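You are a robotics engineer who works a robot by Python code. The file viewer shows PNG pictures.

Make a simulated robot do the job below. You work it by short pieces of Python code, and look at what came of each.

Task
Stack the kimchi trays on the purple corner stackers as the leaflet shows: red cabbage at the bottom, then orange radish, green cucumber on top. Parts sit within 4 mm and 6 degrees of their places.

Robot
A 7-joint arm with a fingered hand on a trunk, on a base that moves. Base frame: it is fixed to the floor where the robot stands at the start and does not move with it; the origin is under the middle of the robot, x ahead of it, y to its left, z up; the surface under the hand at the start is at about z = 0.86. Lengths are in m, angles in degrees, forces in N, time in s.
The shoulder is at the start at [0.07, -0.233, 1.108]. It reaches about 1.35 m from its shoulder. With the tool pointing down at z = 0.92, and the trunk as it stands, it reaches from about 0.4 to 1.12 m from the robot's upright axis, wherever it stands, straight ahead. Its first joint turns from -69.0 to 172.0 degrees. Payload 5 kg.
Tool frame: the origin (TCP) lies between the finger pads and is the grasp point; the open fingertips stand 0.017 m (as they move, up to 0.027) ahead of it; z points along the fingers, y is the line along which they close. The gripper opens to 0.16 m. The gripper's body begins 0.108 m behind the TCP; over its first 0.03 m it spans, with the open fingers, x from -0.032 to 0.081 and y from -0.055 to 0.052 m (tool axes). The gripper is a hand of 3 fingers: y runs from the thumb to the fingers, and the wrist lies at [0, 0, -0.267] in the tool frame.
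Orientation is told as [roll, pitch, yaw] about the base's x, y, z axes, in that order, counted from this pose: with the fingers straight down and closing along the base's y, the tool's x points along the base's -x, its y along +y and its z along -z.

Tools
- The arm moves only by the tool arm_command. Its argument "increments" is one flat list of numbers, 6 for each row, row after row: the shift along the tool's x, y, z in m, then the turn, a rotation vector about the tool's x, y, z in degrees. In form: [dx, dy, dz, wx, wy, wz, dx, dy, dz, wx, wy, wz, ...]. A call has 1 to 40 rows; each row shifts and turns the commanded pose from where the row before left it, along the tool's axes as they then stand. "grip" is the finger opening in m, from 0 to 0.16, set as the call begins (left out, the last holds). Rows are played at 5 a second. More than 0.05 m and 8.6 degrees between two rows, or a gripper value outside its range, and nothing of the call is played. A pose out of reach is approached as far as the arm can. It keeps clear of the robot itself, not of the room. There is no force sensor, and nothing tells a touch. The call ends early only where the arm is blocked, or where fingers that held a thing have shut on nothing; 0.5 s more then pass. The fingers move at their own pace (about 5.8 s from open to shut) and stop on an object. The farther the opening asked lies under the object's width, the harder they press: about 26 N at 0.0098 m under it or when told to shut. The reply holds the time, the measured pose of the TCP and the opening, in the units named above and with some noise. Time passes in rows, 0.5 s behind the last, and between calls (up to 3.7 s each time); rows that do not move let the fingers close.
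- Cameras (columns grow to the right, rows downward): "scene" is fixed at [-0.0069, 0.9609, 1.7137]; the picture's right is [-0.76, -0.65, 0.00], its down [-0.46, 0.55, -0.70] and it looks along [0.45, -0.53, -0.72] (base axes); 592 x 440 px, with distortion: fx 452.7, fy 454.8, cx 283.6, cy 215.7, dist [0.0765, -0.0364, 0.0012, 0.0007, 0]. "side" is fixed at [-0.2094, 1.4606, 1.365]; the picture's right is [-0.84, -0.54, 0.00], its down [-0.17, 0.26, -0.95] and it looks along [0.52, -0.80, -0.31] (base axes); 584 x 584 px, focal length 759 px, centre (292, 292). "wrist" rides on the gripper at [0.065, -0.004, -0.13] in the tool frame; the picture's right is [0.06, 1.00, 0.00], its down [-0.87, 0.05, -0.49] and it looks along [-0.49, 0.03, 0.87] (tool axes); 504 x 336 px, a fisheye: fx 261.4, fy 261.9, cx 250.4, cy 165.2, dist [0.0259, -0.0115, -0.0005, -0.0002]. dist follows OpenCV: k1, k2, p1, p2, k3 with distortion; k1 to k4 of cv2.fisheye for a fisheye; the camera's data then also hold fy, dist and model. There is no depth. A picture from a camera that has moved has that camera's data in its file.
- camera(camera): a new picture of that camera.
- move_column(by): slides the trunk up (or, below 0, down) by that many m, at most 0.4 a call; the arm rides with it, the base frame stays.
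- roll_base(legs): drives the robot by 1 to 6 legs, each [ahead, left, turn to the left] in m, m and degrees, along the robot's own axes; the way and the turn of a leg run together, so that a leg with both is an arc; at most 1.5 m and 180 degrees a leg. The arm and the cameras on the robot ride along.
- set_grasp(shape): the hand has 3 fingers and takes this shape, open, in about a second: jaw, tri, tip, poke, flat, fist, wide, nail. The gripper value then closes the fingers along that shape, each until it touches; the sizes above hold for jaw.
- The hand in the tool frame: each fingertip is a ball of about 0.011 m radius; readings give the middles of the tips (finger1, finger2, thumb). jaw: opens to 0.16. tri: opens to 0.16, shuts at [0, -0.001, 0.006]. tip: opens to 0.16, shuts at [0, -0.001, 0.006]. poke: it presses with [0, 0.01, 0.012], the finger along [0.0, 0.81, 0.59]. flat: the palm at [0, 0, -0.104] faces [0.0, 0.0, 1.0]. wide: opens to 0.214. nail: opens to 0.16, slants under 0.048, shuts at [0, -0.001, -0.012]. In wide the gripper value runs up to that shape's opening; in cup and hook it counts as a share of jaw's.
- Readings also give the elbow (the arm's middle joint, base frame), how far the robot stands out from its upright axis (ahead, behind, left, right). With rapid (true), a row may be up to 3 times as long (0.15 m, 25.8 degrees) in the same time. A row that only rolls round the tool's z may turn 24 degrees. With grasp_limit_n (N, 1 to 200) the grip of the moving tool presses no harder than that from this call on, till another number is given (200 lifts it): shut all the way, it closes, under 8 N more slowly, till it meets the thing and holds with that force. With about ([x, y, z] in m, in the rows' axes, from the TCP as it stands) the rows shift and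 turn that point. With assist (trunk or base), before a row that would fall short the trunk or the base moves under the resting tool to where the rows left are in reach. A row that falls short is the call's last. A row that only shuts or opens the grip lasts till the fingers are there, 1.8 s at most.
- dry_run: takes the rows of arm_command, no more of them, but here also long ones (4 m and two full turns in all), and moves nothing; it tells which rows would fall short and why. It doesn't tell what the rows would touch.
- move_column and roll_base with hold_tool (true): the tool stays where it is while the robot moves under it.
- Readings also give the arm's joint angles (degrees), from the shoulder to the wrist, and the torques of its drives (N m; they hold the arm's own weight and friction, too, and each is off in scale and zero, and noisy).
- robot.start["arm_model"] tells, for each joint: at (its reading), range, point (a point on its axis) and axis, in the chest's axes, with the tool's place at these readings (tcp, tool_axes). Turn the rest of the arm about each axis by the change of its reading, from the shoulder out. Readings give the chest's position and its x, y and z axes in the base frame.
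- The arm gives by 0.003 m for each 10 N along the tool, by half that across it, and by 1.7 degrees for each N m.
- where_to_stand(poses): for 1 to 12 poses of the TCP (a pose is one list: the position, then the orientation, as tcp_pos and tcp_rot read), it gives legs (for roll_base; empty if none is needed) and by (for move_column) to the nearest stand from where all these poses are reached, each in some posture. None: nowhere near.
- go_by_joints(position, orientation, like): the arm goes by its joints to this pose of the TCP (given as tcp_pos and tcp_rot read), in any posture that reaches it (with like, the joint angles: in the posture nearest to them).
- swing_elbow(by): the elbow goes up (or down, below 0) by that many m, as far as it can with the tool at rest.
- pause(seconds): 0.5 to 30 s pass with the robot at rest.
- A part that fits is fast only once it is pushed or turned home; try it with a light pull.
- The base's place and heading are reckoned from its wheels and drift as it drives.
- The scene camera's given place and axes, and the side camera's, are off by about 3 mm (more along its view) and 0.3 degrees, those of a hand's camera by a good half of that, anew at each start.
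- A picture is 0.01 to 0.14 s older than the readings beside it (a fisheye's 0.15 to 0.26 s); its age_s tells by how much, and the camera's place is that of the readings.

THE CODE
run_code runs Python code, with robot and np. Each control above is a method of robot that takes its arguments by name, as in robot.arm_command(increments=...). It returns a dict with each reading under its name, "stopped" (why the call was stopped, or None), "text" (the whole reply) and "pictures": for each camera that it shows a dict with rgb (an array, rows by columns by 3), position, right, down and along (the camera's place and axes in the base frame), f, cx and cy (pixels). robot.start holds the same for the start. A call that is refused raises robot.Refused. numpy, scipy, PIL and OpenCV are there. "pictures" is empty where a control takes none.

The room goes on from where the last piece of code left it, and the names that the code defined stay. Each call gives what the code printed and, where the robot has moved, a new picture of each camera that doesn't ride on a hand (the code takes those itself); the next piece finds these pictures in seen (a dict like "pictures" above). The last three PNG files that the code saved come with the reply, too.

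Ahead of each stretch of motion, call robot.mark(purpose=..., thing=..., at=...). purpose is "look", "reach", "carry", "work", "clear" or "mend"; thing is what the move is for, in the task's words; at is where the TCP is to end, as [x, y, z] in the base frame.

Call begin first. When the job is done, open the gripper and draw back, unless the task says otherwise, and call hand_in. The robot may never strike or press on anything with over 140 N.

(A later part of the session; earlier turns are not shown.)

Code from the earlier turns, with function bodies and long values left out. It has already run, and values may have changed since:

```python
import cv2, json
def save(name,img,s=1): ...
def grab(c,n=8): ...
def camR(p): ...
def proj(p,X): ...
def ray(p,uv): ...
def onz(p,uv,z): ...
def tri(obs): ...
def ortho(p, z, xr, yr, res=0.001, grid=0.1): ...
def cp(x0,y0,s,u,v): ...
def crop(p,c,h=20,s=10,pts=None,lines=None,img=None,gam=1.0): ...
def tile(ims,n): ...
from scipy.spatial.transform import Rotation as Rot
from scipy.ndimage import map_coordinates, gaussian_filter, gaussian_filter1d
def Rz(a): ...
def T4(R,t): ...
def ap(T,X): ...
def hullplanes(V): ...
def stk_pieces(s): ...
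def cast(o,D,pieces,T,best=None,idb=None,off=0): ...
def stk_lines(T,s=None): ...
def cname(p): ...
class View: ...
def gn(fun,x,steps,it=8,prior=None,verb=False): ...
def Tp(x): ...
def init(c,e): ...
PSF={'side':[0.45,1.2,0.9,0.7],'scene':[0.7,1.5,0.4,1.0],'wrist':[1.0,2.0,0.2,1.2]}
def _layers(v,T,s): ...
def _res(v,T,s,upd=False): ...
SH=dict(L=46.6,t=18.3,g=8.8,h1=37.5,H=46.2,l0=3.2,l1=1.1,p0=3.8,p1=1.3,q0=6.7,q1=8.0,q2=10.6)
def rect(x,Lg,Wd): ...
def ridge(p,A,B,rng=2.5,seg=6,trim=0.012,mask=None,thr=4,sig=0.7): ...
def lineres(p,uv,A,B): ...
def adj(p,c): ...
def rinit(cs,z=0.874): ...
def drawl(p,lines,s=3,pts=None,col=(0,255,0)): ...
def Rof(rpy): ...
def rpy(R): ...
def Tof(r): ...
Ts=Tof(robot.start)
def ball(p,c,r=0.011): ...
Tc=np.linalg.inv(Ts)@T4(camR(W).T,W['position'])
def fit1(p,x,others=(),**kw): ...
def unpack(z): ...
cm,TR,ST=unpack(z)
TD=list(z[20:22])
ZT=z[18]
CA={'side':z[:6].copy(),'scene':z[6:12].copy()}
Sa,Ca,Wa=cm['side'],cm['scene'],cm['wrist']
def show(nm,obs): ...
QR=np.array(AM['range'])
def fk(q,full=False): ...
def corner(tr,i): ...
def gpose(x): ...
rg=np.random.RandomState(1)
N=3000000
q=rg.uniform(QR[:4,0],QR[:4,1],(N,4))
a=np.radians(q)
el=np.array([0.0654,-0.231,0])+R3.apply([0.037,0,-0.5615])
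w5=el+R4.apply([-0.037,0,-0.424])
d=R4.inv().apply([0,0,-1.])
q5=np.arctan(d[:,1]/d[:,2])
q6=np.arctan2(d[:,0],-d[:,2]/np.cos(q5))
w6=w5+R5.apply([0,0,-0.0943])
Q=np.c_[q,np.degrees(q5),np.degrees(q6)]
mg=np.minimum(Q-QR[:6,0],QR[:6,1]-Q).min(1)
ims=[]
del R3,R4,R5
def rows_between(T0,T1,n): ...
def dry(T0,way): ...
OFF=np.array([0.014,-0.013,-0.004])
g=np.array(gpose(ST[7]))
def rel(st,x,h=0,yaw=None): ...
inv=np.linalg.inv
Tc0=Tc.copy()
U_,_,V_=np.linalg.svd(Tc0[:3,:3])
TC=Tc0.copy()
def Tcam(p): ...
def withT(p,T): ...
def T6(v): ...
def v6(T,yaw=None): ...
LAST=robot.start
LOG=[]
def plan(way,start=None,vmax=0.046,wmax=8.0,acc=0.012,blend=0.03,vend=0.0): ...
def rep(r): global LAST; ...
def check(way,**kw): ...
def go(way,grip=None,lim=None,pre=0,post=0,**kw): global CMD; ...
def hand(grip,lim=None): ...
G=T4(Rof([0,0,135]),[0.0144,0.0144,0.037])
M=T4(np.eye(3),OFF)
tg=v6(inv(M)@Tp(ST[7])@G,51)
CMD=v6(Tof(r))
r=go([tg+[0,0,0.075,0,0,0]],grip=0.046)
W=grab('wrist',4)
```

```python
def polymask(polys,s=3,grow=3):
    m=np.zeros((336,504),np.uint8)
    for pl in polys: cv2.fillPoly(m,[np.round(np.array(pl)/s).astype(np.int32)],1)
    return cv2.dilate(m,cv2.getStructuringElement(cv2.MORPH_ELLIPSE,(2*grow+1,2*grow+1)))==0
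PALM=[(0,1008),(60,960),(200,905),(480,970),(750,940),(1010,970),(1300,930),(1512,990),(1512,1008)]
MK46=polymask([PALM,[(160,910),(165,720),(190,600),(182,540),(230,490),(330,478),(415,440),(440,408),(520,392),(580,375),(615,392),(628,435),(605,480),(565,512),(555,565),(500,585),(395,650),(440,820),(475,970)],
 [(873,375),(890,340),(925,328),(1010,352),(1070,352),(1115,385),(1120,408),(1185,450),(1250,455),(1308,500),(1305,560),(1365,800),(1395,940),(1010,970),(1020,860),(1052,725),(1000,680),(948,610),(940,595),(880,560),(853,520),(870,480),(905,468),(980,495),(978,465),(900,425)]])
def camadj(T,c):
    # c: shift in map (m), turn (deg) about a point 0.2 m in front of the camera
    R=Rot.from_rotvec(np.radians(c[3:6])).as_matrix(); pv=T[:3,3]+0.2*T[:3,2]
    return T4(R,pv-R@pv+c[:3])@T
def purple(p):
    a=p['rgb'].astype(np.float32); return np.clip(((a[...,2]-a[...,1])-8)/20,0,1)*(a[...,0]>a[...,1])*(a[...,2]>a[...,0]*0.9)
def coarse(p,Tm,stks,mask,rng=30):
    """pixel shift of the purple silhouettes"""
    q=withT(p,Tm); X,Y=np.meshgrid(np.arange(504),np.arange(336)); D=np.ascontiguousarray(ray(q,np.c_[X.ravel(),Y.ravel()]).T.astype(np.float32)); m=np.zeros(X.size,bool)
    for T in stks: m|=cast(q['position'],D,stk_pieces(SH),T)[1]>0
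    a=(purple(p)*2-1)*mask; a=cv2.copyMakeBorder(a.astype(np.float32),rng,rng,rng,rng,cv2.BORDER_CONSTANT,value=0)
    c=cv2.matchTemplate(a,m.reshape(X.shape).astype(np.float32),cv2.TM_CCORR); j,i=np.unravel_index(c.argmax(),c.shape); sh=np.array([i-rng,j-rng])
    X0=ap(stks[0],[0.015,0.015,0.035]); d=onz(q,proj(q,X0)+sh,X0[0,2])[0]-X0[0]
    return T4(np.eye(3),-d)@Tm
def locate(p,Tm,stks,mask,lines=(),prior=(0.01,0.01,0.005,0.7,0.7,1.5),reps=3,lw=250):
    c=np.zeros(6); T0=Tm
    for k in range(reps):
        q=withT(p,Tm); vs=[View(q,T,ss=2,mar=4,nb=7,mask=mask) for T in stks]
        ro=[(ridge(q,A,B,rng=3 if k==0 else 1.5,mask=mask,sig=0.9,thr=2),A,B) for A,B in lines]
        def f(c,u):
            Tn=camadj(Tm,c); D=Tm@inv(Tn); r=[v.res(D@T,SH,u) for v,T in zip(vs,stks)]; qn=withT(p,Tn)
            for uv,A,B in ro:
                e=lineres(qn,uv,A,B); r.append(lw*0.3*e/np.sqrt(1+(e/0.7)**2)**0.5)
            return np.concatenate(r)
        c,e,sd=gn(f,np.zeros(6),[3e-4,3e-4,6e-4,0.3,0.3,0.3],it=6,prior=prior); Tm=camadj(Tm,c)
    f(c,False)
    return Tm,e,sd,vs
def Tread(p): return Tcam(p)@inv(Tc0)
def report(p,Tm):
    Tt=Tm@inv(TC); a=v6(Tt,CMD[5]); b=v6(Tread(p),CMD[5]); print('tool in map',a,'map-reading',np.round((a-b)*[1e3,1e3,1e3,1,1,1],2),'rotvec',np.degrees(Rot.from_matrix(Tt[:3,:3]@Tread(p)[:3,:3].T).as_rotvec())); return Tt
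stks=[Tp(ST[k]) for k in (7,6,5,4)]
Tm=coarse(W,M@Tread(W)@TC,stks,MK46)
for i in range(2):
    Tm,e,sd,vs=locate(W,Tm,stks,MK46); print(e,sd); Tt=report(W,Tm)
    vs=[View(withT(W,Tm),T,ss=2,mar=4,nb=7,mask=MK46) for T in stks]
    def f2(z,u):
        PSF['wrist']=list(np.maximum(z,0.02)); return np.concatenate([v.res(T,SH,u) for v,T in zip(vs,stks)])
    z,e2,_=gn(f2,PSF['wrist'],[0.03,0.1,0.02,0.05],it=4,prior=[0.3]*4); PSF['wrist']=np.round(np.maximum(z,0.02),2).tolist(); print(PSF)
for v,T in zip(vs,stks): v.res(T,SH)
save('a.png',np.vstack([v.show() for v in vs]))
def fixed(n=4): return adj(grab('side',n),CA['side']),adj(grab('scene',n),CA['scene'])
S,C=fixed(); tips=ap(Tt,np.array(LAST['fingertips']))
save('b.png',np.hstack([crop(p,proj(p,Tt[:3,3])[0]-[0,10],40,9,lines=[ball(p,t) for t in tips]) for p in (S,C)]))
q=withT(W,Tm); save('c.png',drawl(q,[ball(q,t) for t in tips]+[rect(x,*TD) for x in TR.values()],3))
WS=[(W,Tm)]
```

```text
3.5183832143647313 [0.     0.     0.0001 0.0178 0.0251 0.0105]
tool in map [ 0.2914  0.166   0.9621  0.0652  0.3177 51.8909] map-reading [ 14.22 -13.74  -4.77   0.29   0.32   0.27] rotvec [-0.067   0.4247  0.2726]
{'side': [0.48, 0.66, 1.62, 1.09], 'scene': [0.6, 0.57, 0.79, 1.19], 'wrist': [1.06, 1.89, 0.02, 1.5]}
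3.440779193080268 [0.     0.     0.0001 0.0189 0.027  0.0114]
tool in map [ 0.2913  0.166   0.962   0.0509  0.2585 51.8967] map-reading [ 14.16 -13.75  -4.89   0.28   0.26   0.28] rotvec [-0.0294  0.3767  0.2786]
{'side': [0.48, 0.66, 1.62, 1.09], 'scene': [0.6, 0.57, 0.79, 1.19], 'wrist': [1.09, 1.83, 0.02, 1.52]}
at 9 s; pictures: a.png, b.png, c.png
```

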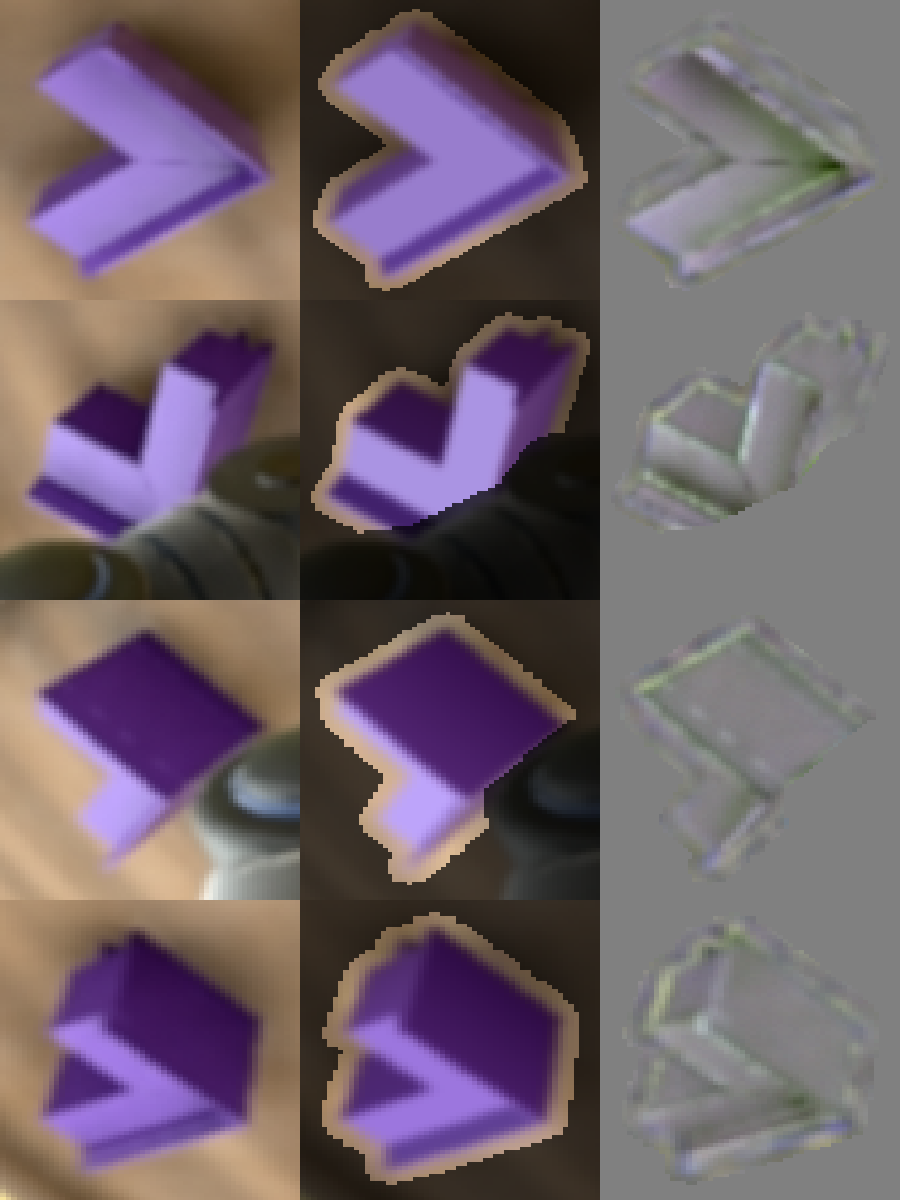

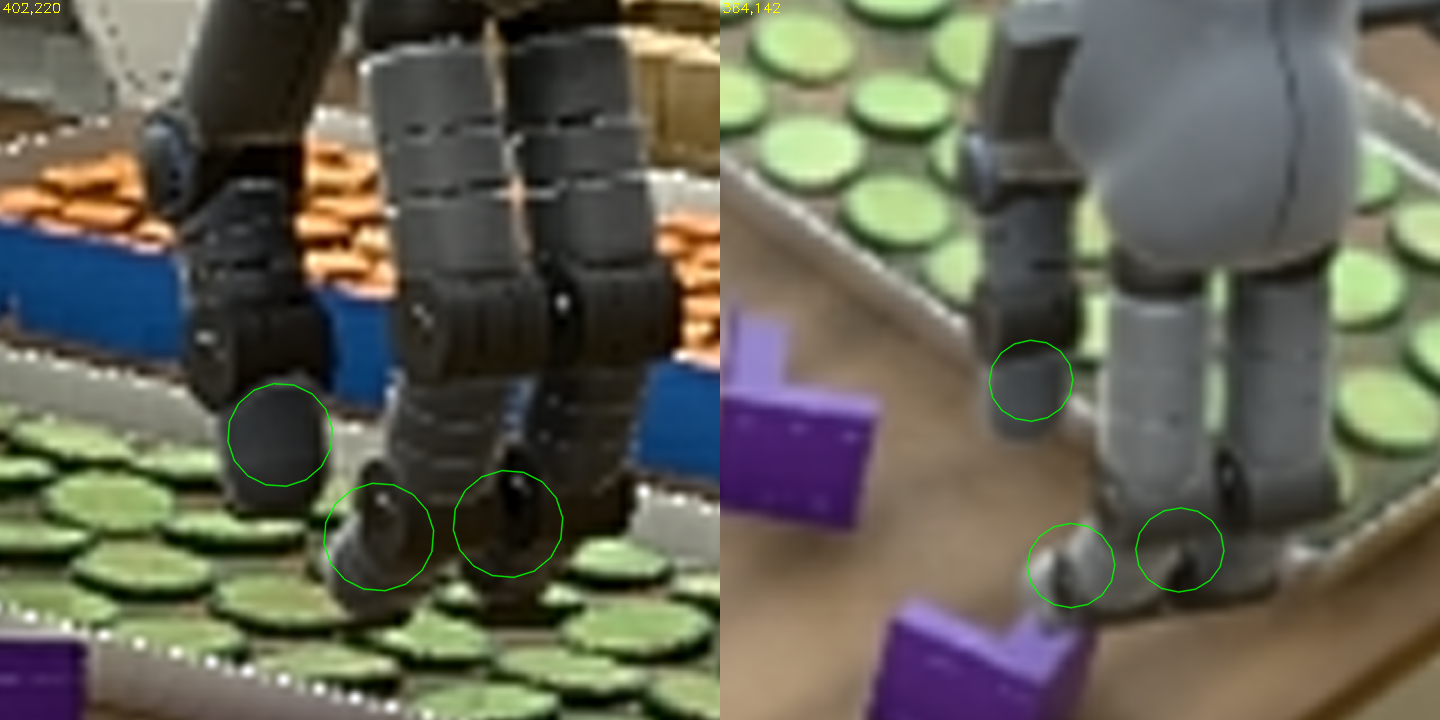

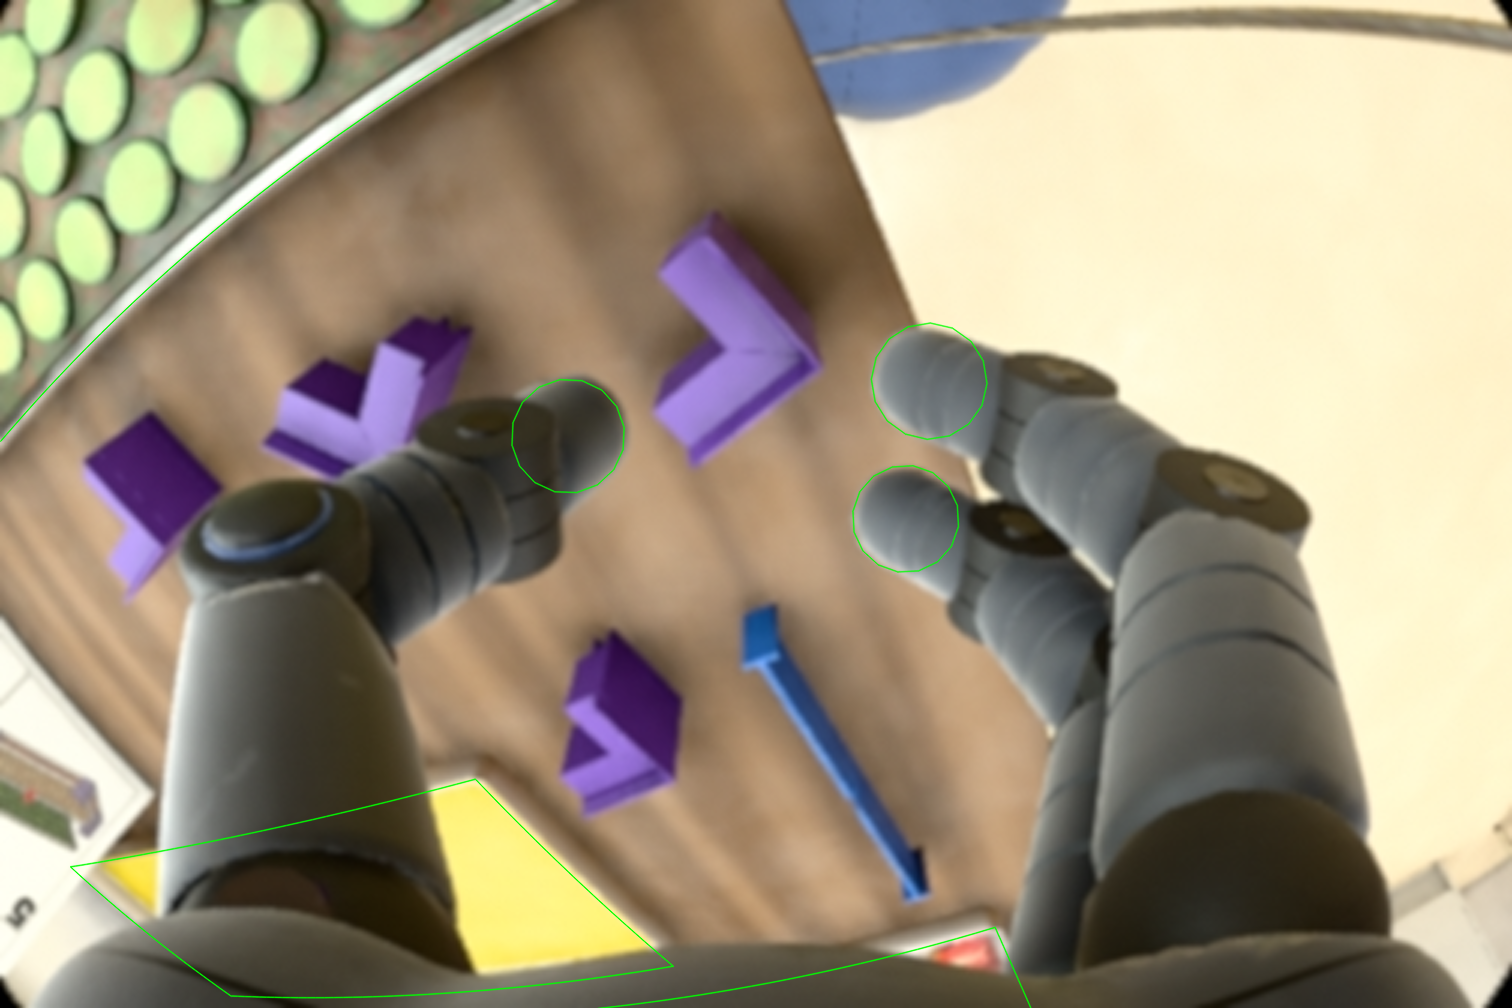

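```python
for i in range(3):
    p=robot.camera(camera='wrist')['pictures']['wrist']; print(v6(Tread(p)),p['age_s'])
print(v6(Tread(W)),W['age_s'])
W2=grab('wrist',4)
print(cv2.phaseCorrelate(W['rgb'][60:160,205:285,1].astype(np.float32),W2['rgb'][60:160,205:285,1].astype(np.float32)))
Tm,e,sd,vs=locate(W2,Tm,stks,MK46); Tt=report(W2,Tm)
S2,C2=fixed(); tips=ap(Tt,np.array(LAST['fingertips']))
save('b.png',np.hstack([crop(p,proj(p,Tt[:3,3])[0]-[0,10],40,9,lines=[ball(p,t) for t in tips],gam=0.6) for p in (S2,C2)]))
print('rim z now', [ (n,i,np.round(np.median(lineres(p,ridge(p,l[i],l[i+1]),l[i],l[i+1])),2)) for p in (S2,C2) for n in ('red','grn') for l in [rect(TR[n],*TD)] for i in range(3)])
```

```text
[ 0.2772  0.1797  0.9669 -0.2268  0.0022 51.6175] 0.189
[ 0.2772  0.1797  0.9669 -0.2268  0.0022 51.6175] 0.189
[ 0.2772  0.1797  0.9669 -0.2268  0.0022 51.6175] 0.189
[ 0.2772  0.1797  0.9669 -0.2268  0.0022 51.6175] 0.189
((-0.0784801376928499, -0.046961236417651264), 1.032239977478981)
tool in map [ 0.2913  0.166   0.9619  0.0358  0.2451 51.8945] map-reading [ 14.16 -13.74  -4.98   0.26   0.24   0.28] rotvec [-0.0282  0.3566  0.2763]
rim z now [('red', 0, np.float64(0.0)), ('red', 1, np.float64(0.1)), ('red', 2, np.float64(0.05)), ('grn', 0, np.float64(-0.2)), ('grn', 1, np.float64(0.1)), ('grn', 2, np.float64(-0.0)), ('red', 0, np.float64(-0.09)), ('red', 1, np.float64(-0.1)), ('red', 2, np.float64(-0.1)), ('grn', 0, np.float64(-0.09)), ('grn', 1, np.float64(-0.09)), ('grn', 2, np.float64(-0.18))]
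at 9 s; pictures: b.png
```

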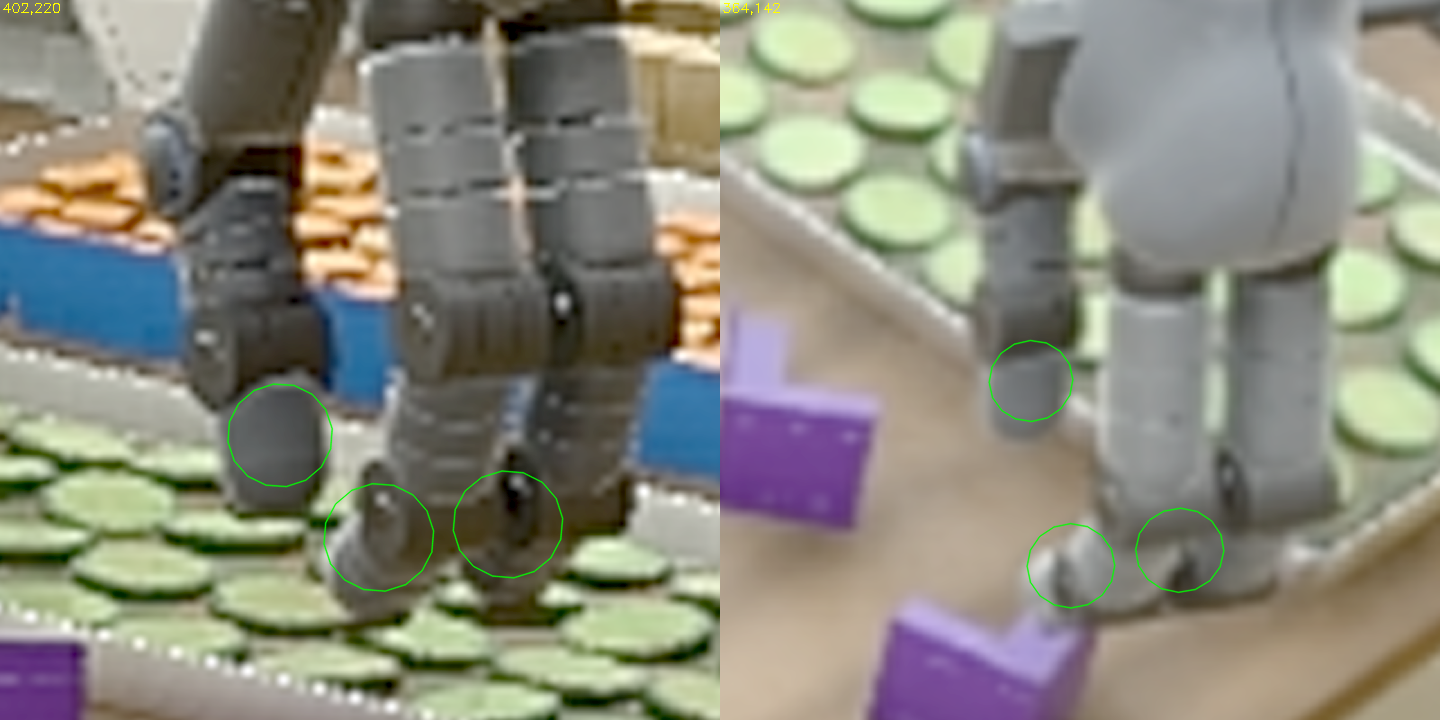

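```python
Tt0=Tcam(Wa)@inv(TC); tips0=ap(Tt0,np.array(robot.start['fingertips']))
save('a.png',np.hstack([crop(p,proj(p,Tt0[:3,3])[0]-[0,10],40,10,lines=[ball(p,t) for t in tips0],gam=0.7) for p in (Sa,Ca)]))
save('c.png',drawl(Wa,[ball(Wa,t) for t in tips0],3)[250:700])
save('b.png',np.hstack([crop(Sa,proj(Sa,Wa['position'])[0],30,12,lines=[ball(Sa,Wa['position'],0.003)],gam=0.7),crop(S2,proj(S2,Tm[:3,3])[0],30,12,lines=[ball(S2,Tm[:3,3],0.003)],gam=0.7)]))
def fkw(r):
    A=np.array(r['chest axes']).T; U_,_,V_=np.linalg.svd(A); return T4(U_@V_,r['chest position'])@fk(r['joint angles'])
for r_ in [robot.start]+[l[1] for l in LOG]: print(v6(fkw(r_)),v6(Tof(r_)))
print(v6(Tt0),v6(Tt))
```

```text
[ 0.6878  0.0393  1.1661 -0.0756 -0.2072  0.0232] [ 0.6922  0.0372  1.1615  0.      0.1    -0.1   ]
[ 0.6899  0.038   1.1648 -0.0166 -0.0834  0.0156] [ 0.6934  0.0375  1.1604  0.1     0.1    -0.1   ]
[ 0.2786  0.1818  0.9678 -0.4301 -0.0046 51.7117] [ 0.2806  0.181   0.9658 -0.1     0.1    51.7   ]
[ 0.7077  0.0225  1.1578  0.0656 -0.2646  0.1475] [ 0.2913  0.166   0.9619  0.0358  0.2451 51.8945]
at 9 s; pictures: a.png, c.png, b.png
```

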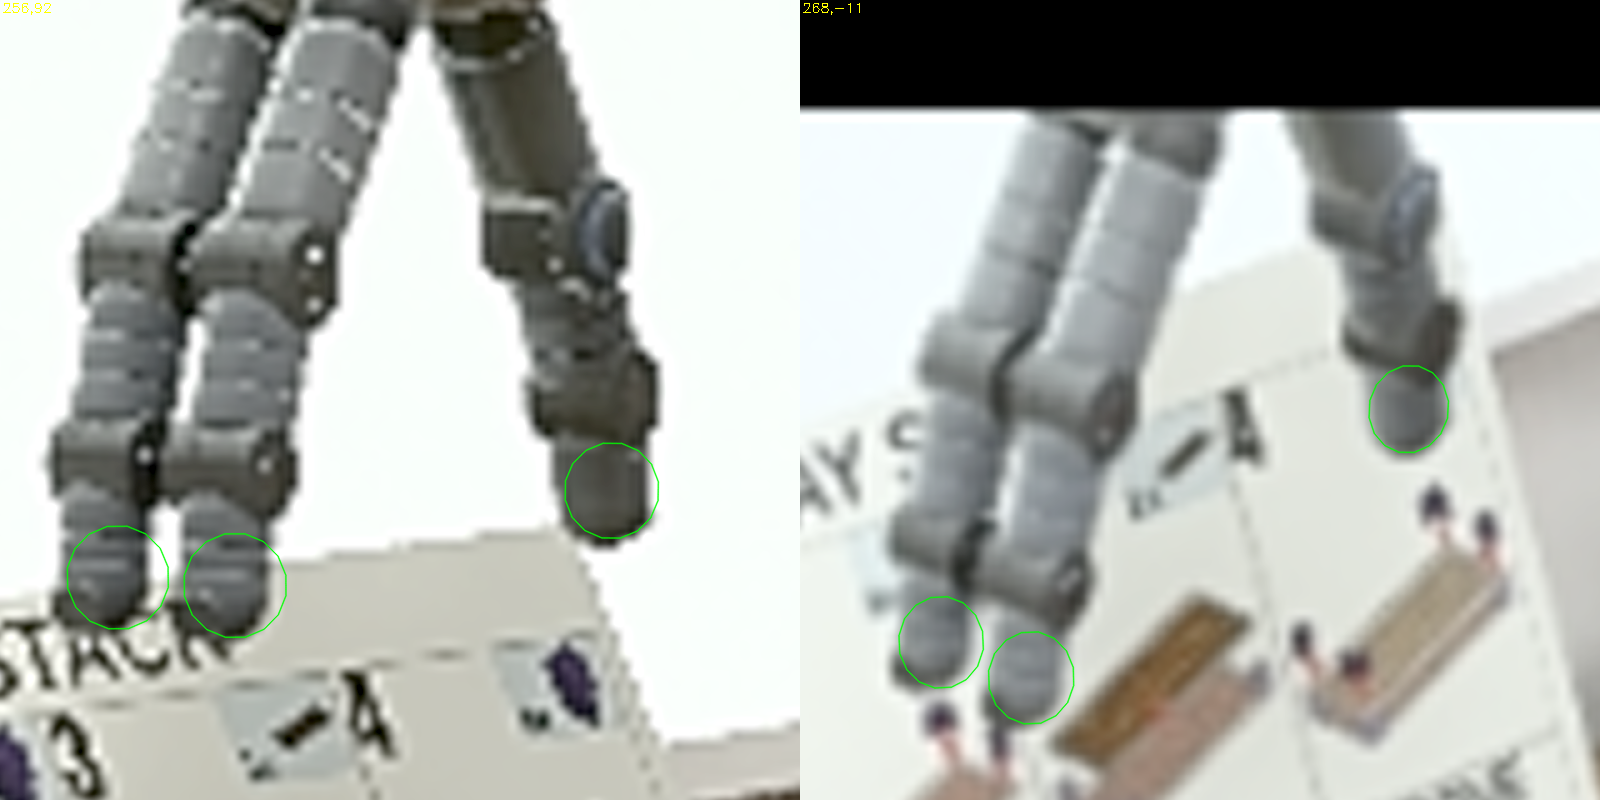

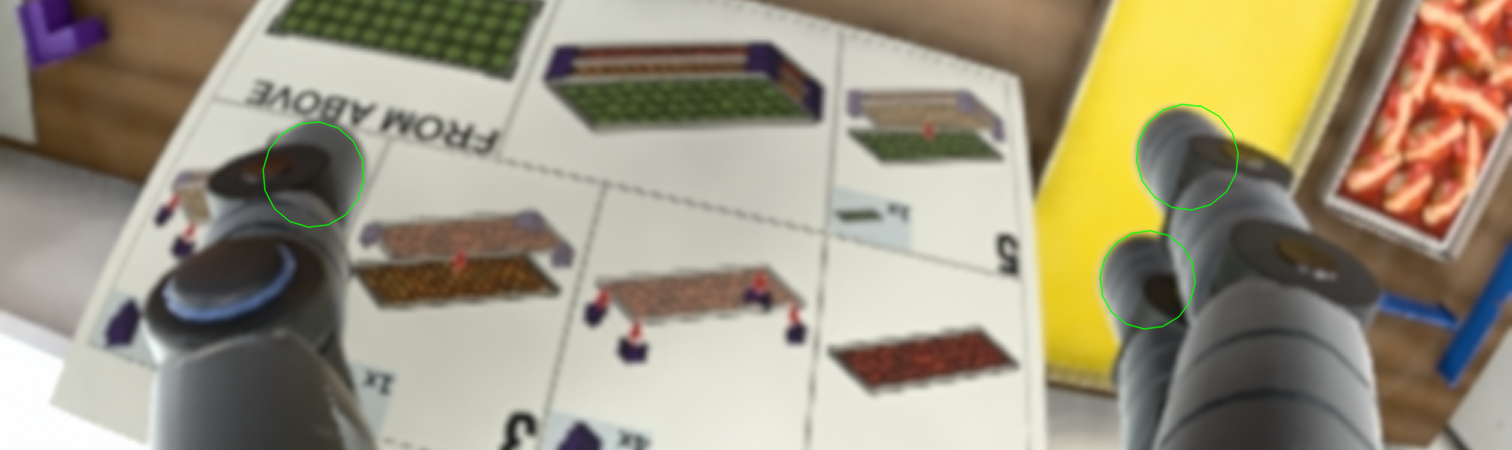

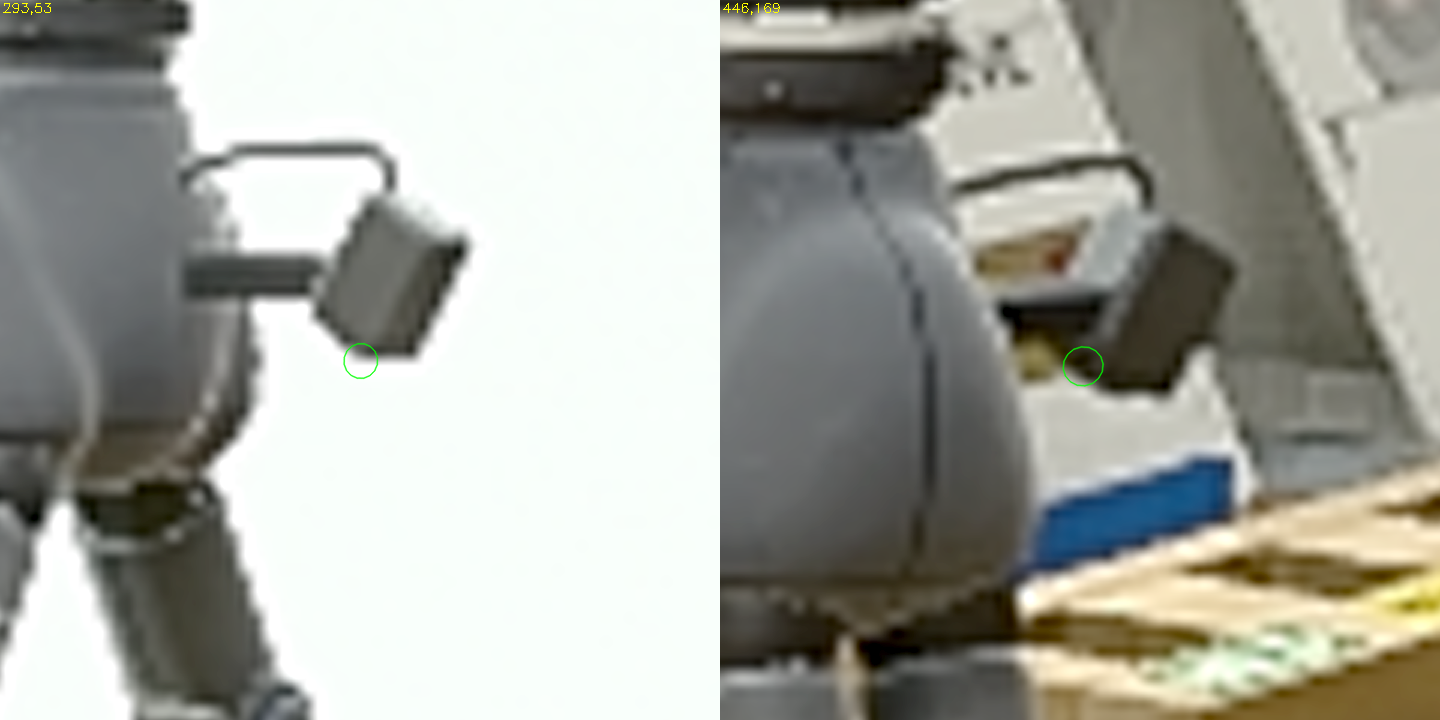

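```python
r=robot.pause(seconds=0.5); rep(r)
W3=grab('wrist',4); print(v6(Tread(W3)), v6(fkw(r)))
print(cv2.phaseCorrelate(W['rgb'][60:160,205:285,1].astype(np.float32),W3['rgb'][60:160,205:285,1].astype(np.float32)))
Tm,e,sd,vs=locate(W3,Tm,stks,MK46); Tt=report(W3,Tm)
S2,C2=fixed(); tips=ap(Tt,np.array(LAST['fingertips']))
save('b.png',np.hstack([crop(p,proj(p,Tt[:3,3])[0]+[0,10],50,8,lines=[ball(p,t) for t in tips]+stk_lines(Tp(ST[7])),gam=0.6) for p in (S2,C2)]))
q=withT(W3,Tm); save('c.png',drawl(q,[ball(q,t) for t in tips]+sum([stk_lines(T) for T in stks],[]),3))
```

```text
t 9.7 stop None tcp [ 0.2811  0.1809  0.9656 -0.1     0.2    51.7   ] err mm/deg [ 0.12 -1.17  0.93 -0.1   0.2   0.2 ] gap 0.0455
  q [96.2, -16.5, -112.9, 130.4, -67.2, -11.0, 91.8] tq [38.2, 2.88, 14.37, 2.57, -0.13, 0.09, -0.18] elbow [0.596, -0.0417, 1.4967] trunk [-0.848, 0.092]
  tips [[0.0151, 0.0327, 0.0066], [-0.0149, 0.0327, 0.0062], [0.0003, -0.0353, 0.0047]]
[ 0.279   0.1798  0.9658 -0.1233 -0.0109 51.6006] [ 0.2781  0.1828  0.9677 -0.2582  0.0158 51.7021]
((-0.19940078833027997, 0.738936101696865), 0.8677592449188233)
tool in map [ 0.2908  0.1657  0.9612  0.0646  0.3069 52.0208] map-reading [ 11.83 -14.02  -4.6    0.19   0.32   0.42] rotvec [-0.1336  0.3442  0.4197]
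at 10 s; pictures: scene, side, b.png, c.png
```

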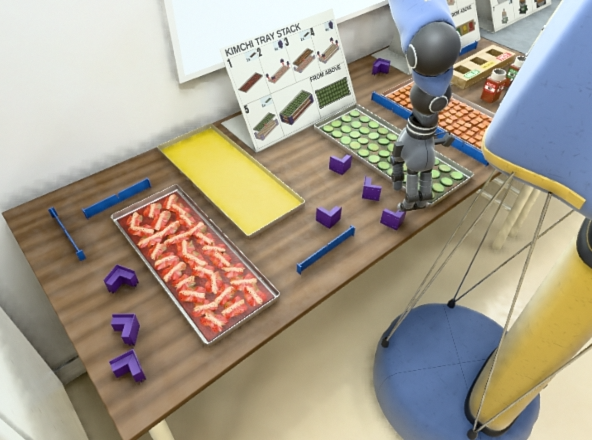

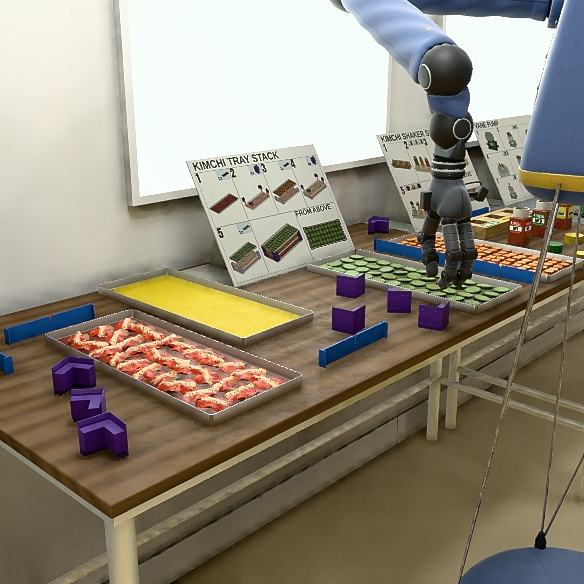

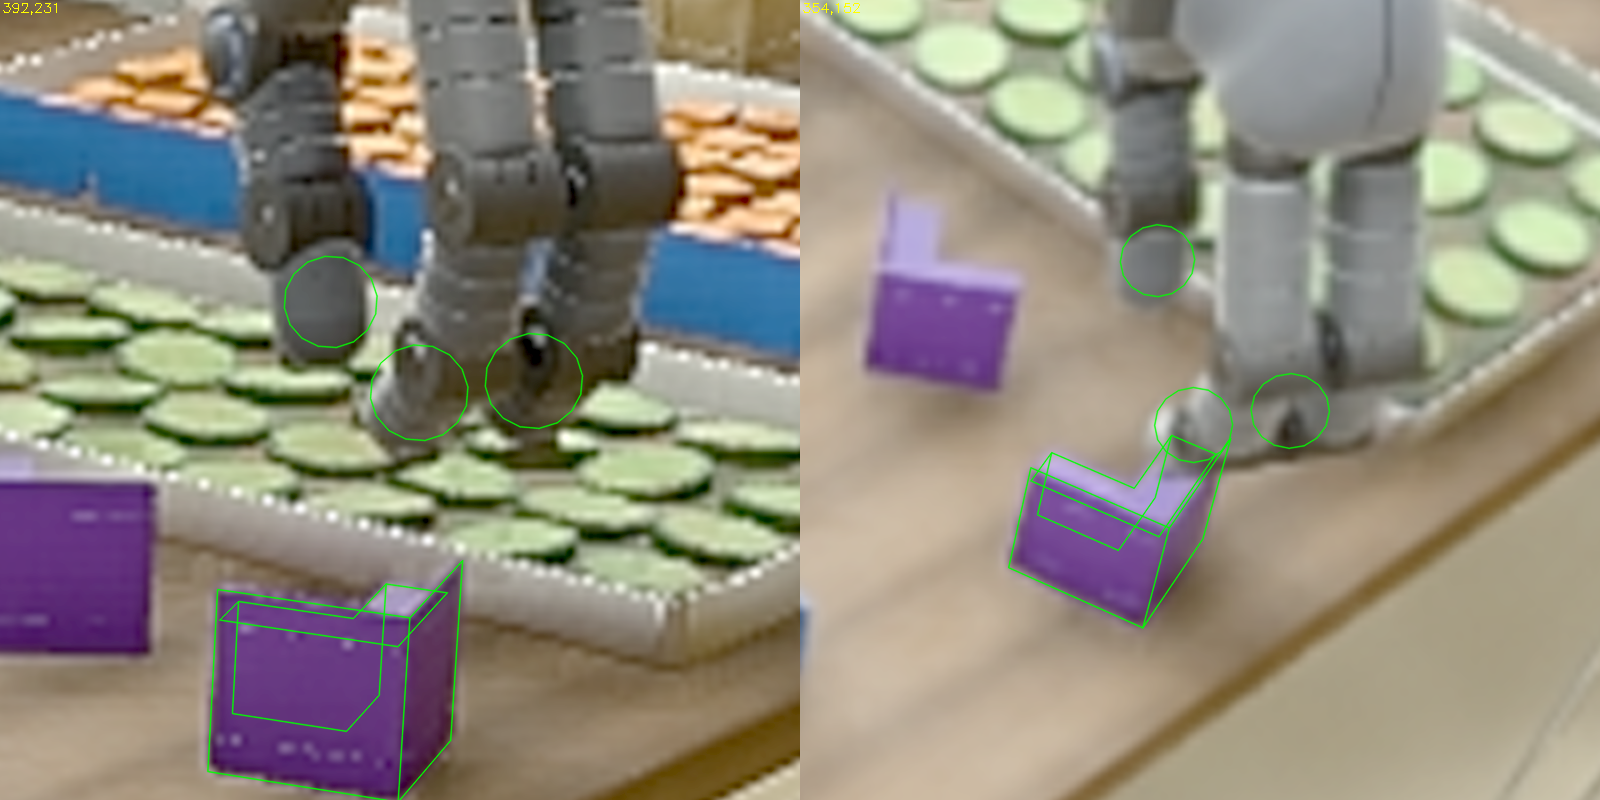

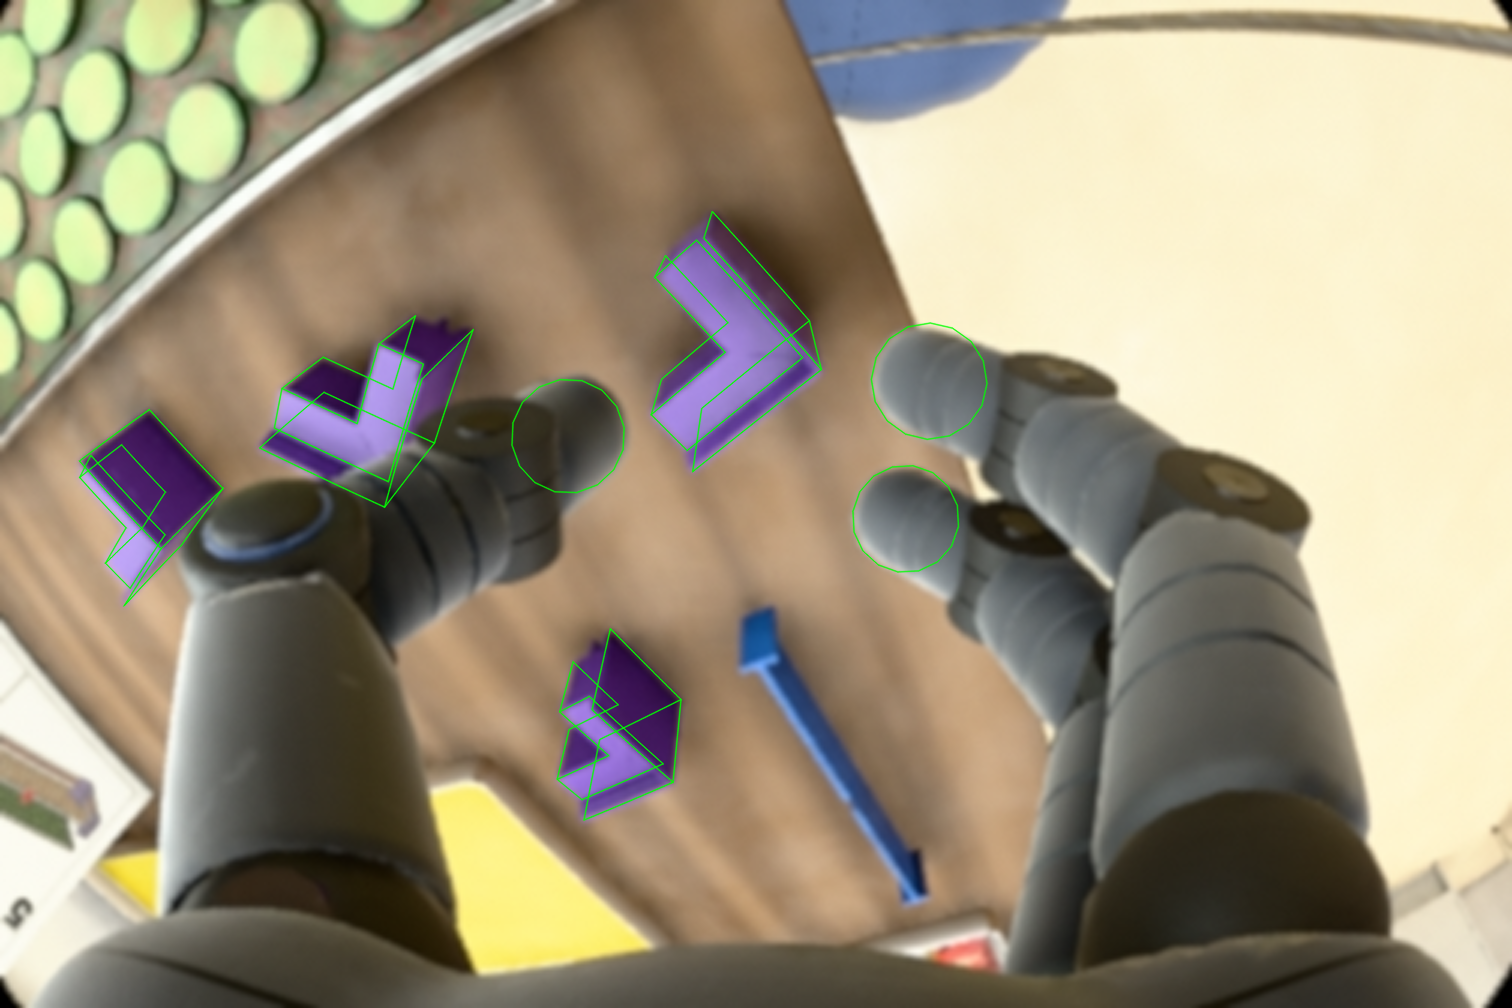

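```python
TC[:3,3]=[0.067,-0.004,-0.1328]
G=T4(Rof([0,0,135]),[0.0138,0.0138,0.031])
Tt=report(W3,Tm)
def delta(Tnow,Twant):
    d=v6(Twant,CMD[5])-v6(Tnow,CMD[5]); d[3:5]=0; return d
d=delta(Tt,Tp(ST[7])@G); print(d)
r=go([CMD+d],acc=0.008)
r=hand(0.012,lim=15)
r=go([CMD+[0,0,1e-5,0,0,0]])
W=grab('wrist',4); save('a.png',W['rgb'],3)
S,C=fixed(); save('b.png',np.hstack([crop(p,proj(p,ST[7][:3]+[0,0,0.04])[0],40,9,lines=stk_lines(Tp(ST[7])),gam=0.7) for p in (S,C)]))
```

```text
tool in map [ 0.2921  0.1673  0.9584  0.0646  0.3069 52.0208] map-reading [ 13.05 -12.46  -7.41   0.19   0.32   0.42] rotvec [-0.1336  0.3442  0.4197]
[ 0.0023  0.0023 -0.0787  0.      0.     -0.5223]
7 rows t 12.0 stop None tcp [ 0.2819  0.1823  0.8885 -0.1     0.1    51.2   ] err mm/deg [-1.33 -2.05  2.55 -0.1   0.1   0.22] gap 0.0455
  q [86.7, -16.0, -119.1, 124.7, -68.3, -18.3, 86.8] tq [37.82, -1.09, 15.29, 4.59, -0.12, 0.19, -0.28] elbow [0.601, -0.0463, 1.4076] trunk [-0.848, 0.092]
  tips [[0.0151, 0.0327, 0.0066], [-0.0149, 0.0327, 0.0062], [0.0003, -0.0353, 0.0047]]
t 13.5 stop None tcp [ 0.282   0.1822  0.8886 -0.1     0.2    51.2   ] err mm/deg [-1.23 -2.15  2.65 -0.1   0.2   0.22] gap 0.0123
  q [86.7, -16.0, -119.0, 124.7, -68.3, -18.3, 86.8] tq [38.75, -0.58, 14.53, 4.57, -0.04, 0.11, -0.39] elbow [0.601, -0.0463, 1.4076] trunk [-0.848, 0.092]
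  tips [[0.0154, 0.014, 0.0052], [-0.0156, 0.0142, 0.0047], [0.0, -0.0133, 0.004]]
1 rows t 13.9 stop None tcp [ 0.282   0.1822  0.8886 -0.1     0.2    51.2   ] err mm/deg [-1.23 -2.15  2.64 -0.1   0.2   0.22] gap 0.0123
  q [86.7, -16.0, -119.0, 124.7, -68.3, -18.3, 86.8] tq [38.18, -1.2, 15.12, 5.4, -0.23, -0.03, -0.12] elbow [0.601, -0.0463, 1.4076] trunk [-0.848, 0.092]
  tips [[0.0144, 0.0159, 0.0065], [-0.0146, 0.016, 0.0054], [0.0004, -0.0182, 0.0052]]
at 14 s; pictures: scene, side, a.png, b.png
```

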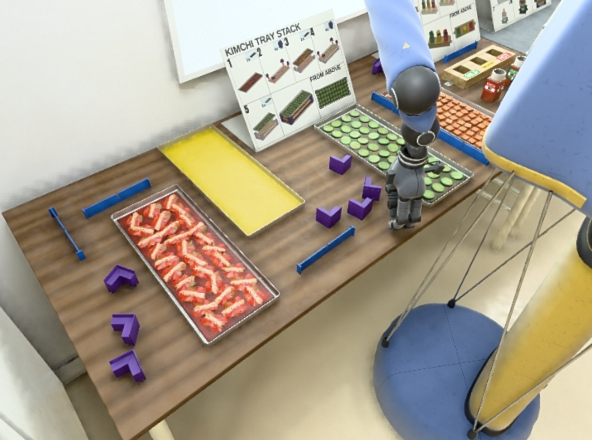

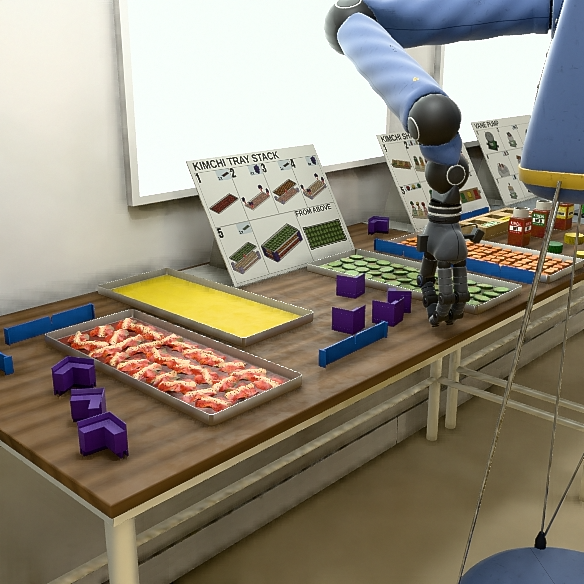

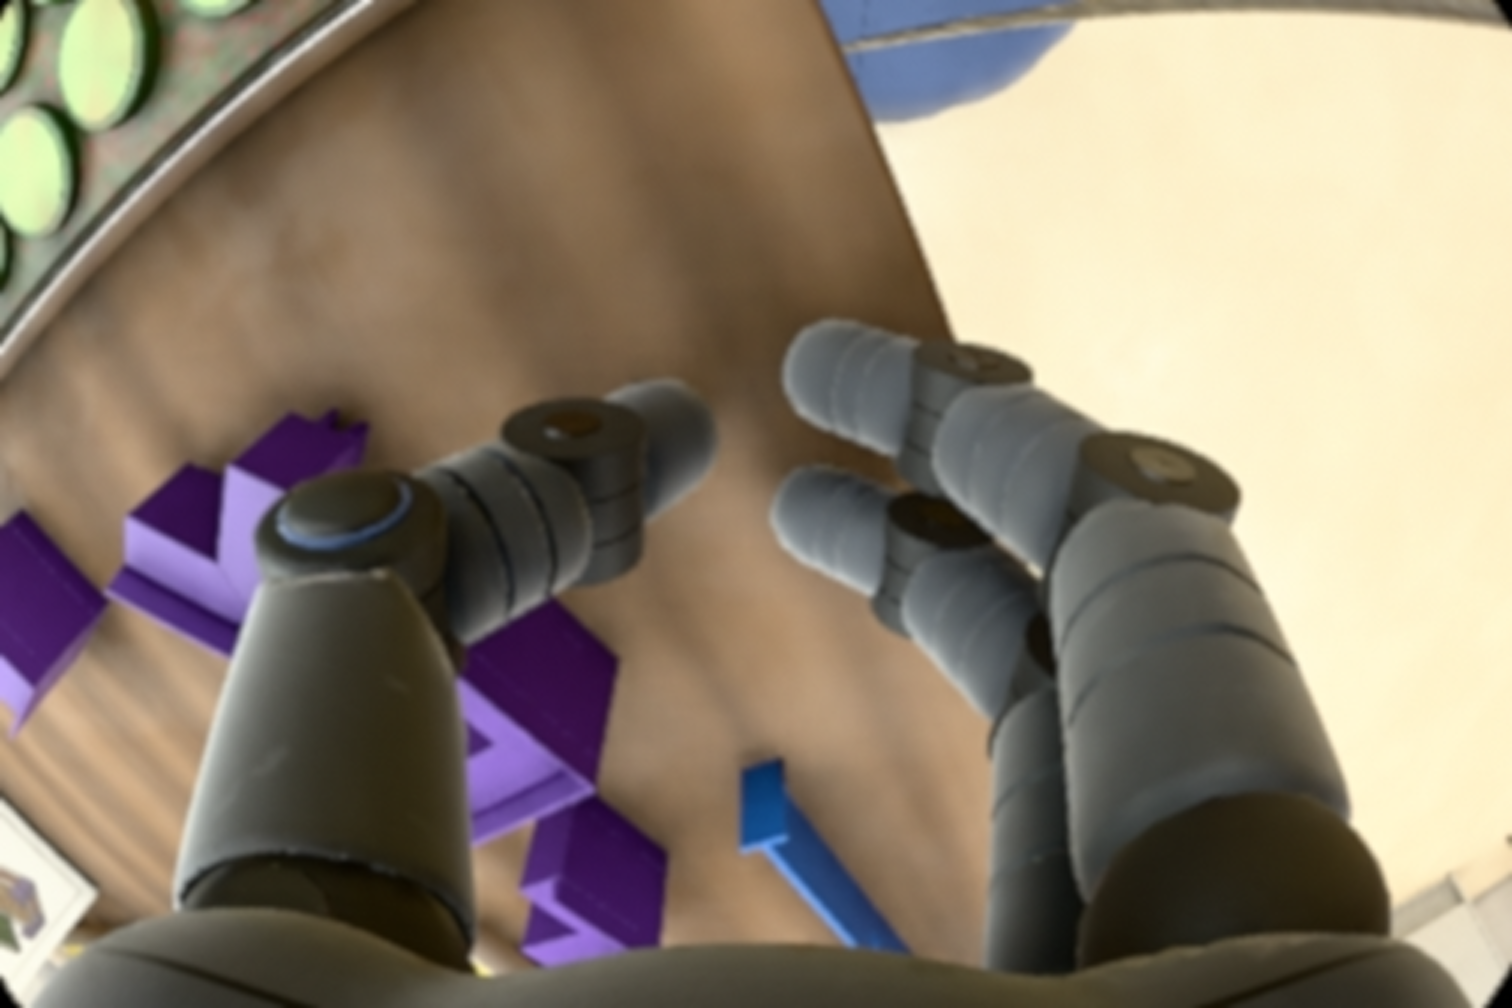

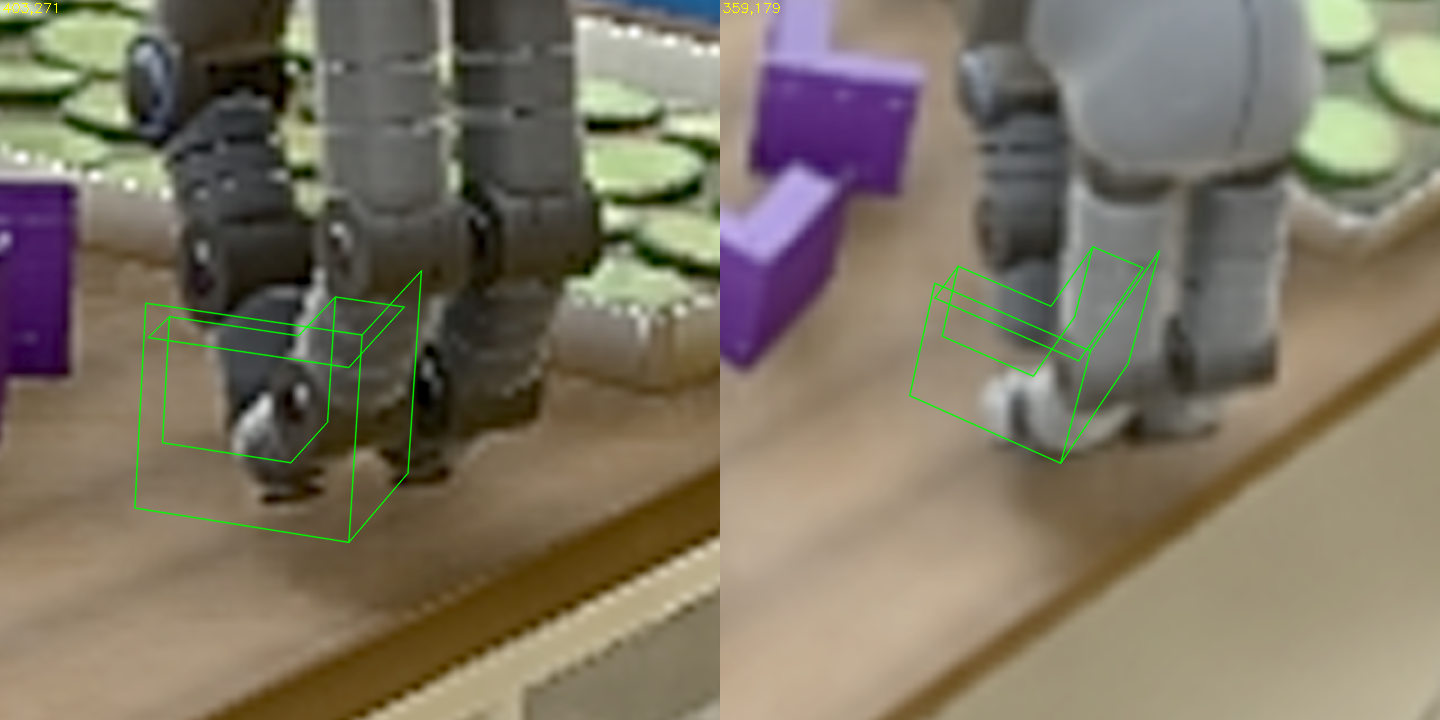

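```python
print(LOG[-2][1]['text'])
save('a.png',np.hstack([crop(S,(375,308),50,8),crop(C,(350,195),45,8)[:800] if False else crop(C,(350,195),50,8)]))
old7=ST[7].copy()
x=np.r_[onz(C,(362.5,219.8),ZT)[0],-82]; print(x)
for p in (S,C):
    y,e,v=fit1(p,x,[Tp(ST[6])]); print(cname(p),y,e)
for k in (4,5,6):
    for p in (S,C):
        y2,e,v=fit1(p,ST[k],[Tp(y)]); print(k,cname(p),y2-ST[k],e)
```

```text
clock: 13.5
tcp_pos: [0.282, 0.1822, 0.8886]
tcp_rot: [-0.1, 0.2, 51.2]
finger_gap: 0.0123
shape: jaw
fingertips: [[0.0154, 0.014, 0.0052], [-0.0156, 0.0142, 0.0047], [0.0, -0.0133, 0.004]]
joint angles: [86.7, -16.0, -119.0, 124.7, -68.3, -18.3, 86.8]
joint torques: [38.75, -0.58, 14.53, 4.57, -0.04, 0.11, -0.39]
elbow: [0.601, -0.0463, 1.4076]
joints allow a turn about the tool's z of: [80.0, -160.0]
trunk travel left (down, up): [-0.848, 0.092]
robot x, y, heading: [-0.0004, 0.004, 0.1]
stands out: [0.693, 0.28, 0.282, 0.319]
chest position: [0.0052, -0.0004, 1.4563]
chest axes: [[1.0, 0.0, -0.0037], [0.0, 1.0, 0.0004], [0.0037, -0.0004, 1.0]]
[  0.3642   0.2077   0.8487 -82.    ]
side [  0.3656   0.2096   0.8487 -87.9021] 4.027478205232282
scene [  0.3652   0.2101   0.8487 -87.7336] 2.081985555958785
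4 side [ 0.     -0.0004  0.      0.3365] 3.548169104214121
4 scene [ 0.0005 -0.0001  0.     -0.6552] 2.488013169561204
5 side [ 0.0002 -0.0003  0.      0.3091] 3.9306214095260943
5 scene [-0.     -0.      0.     -0.0568] 2.4981901097772345
6 side [ 0.     -0.0003  0.      0.7924] 3.9124132295515786
6 scene [ 0.0002 -0.0001  0.     -0.1993] 2.688303562253202
at 14 s; pictures: a.png
```

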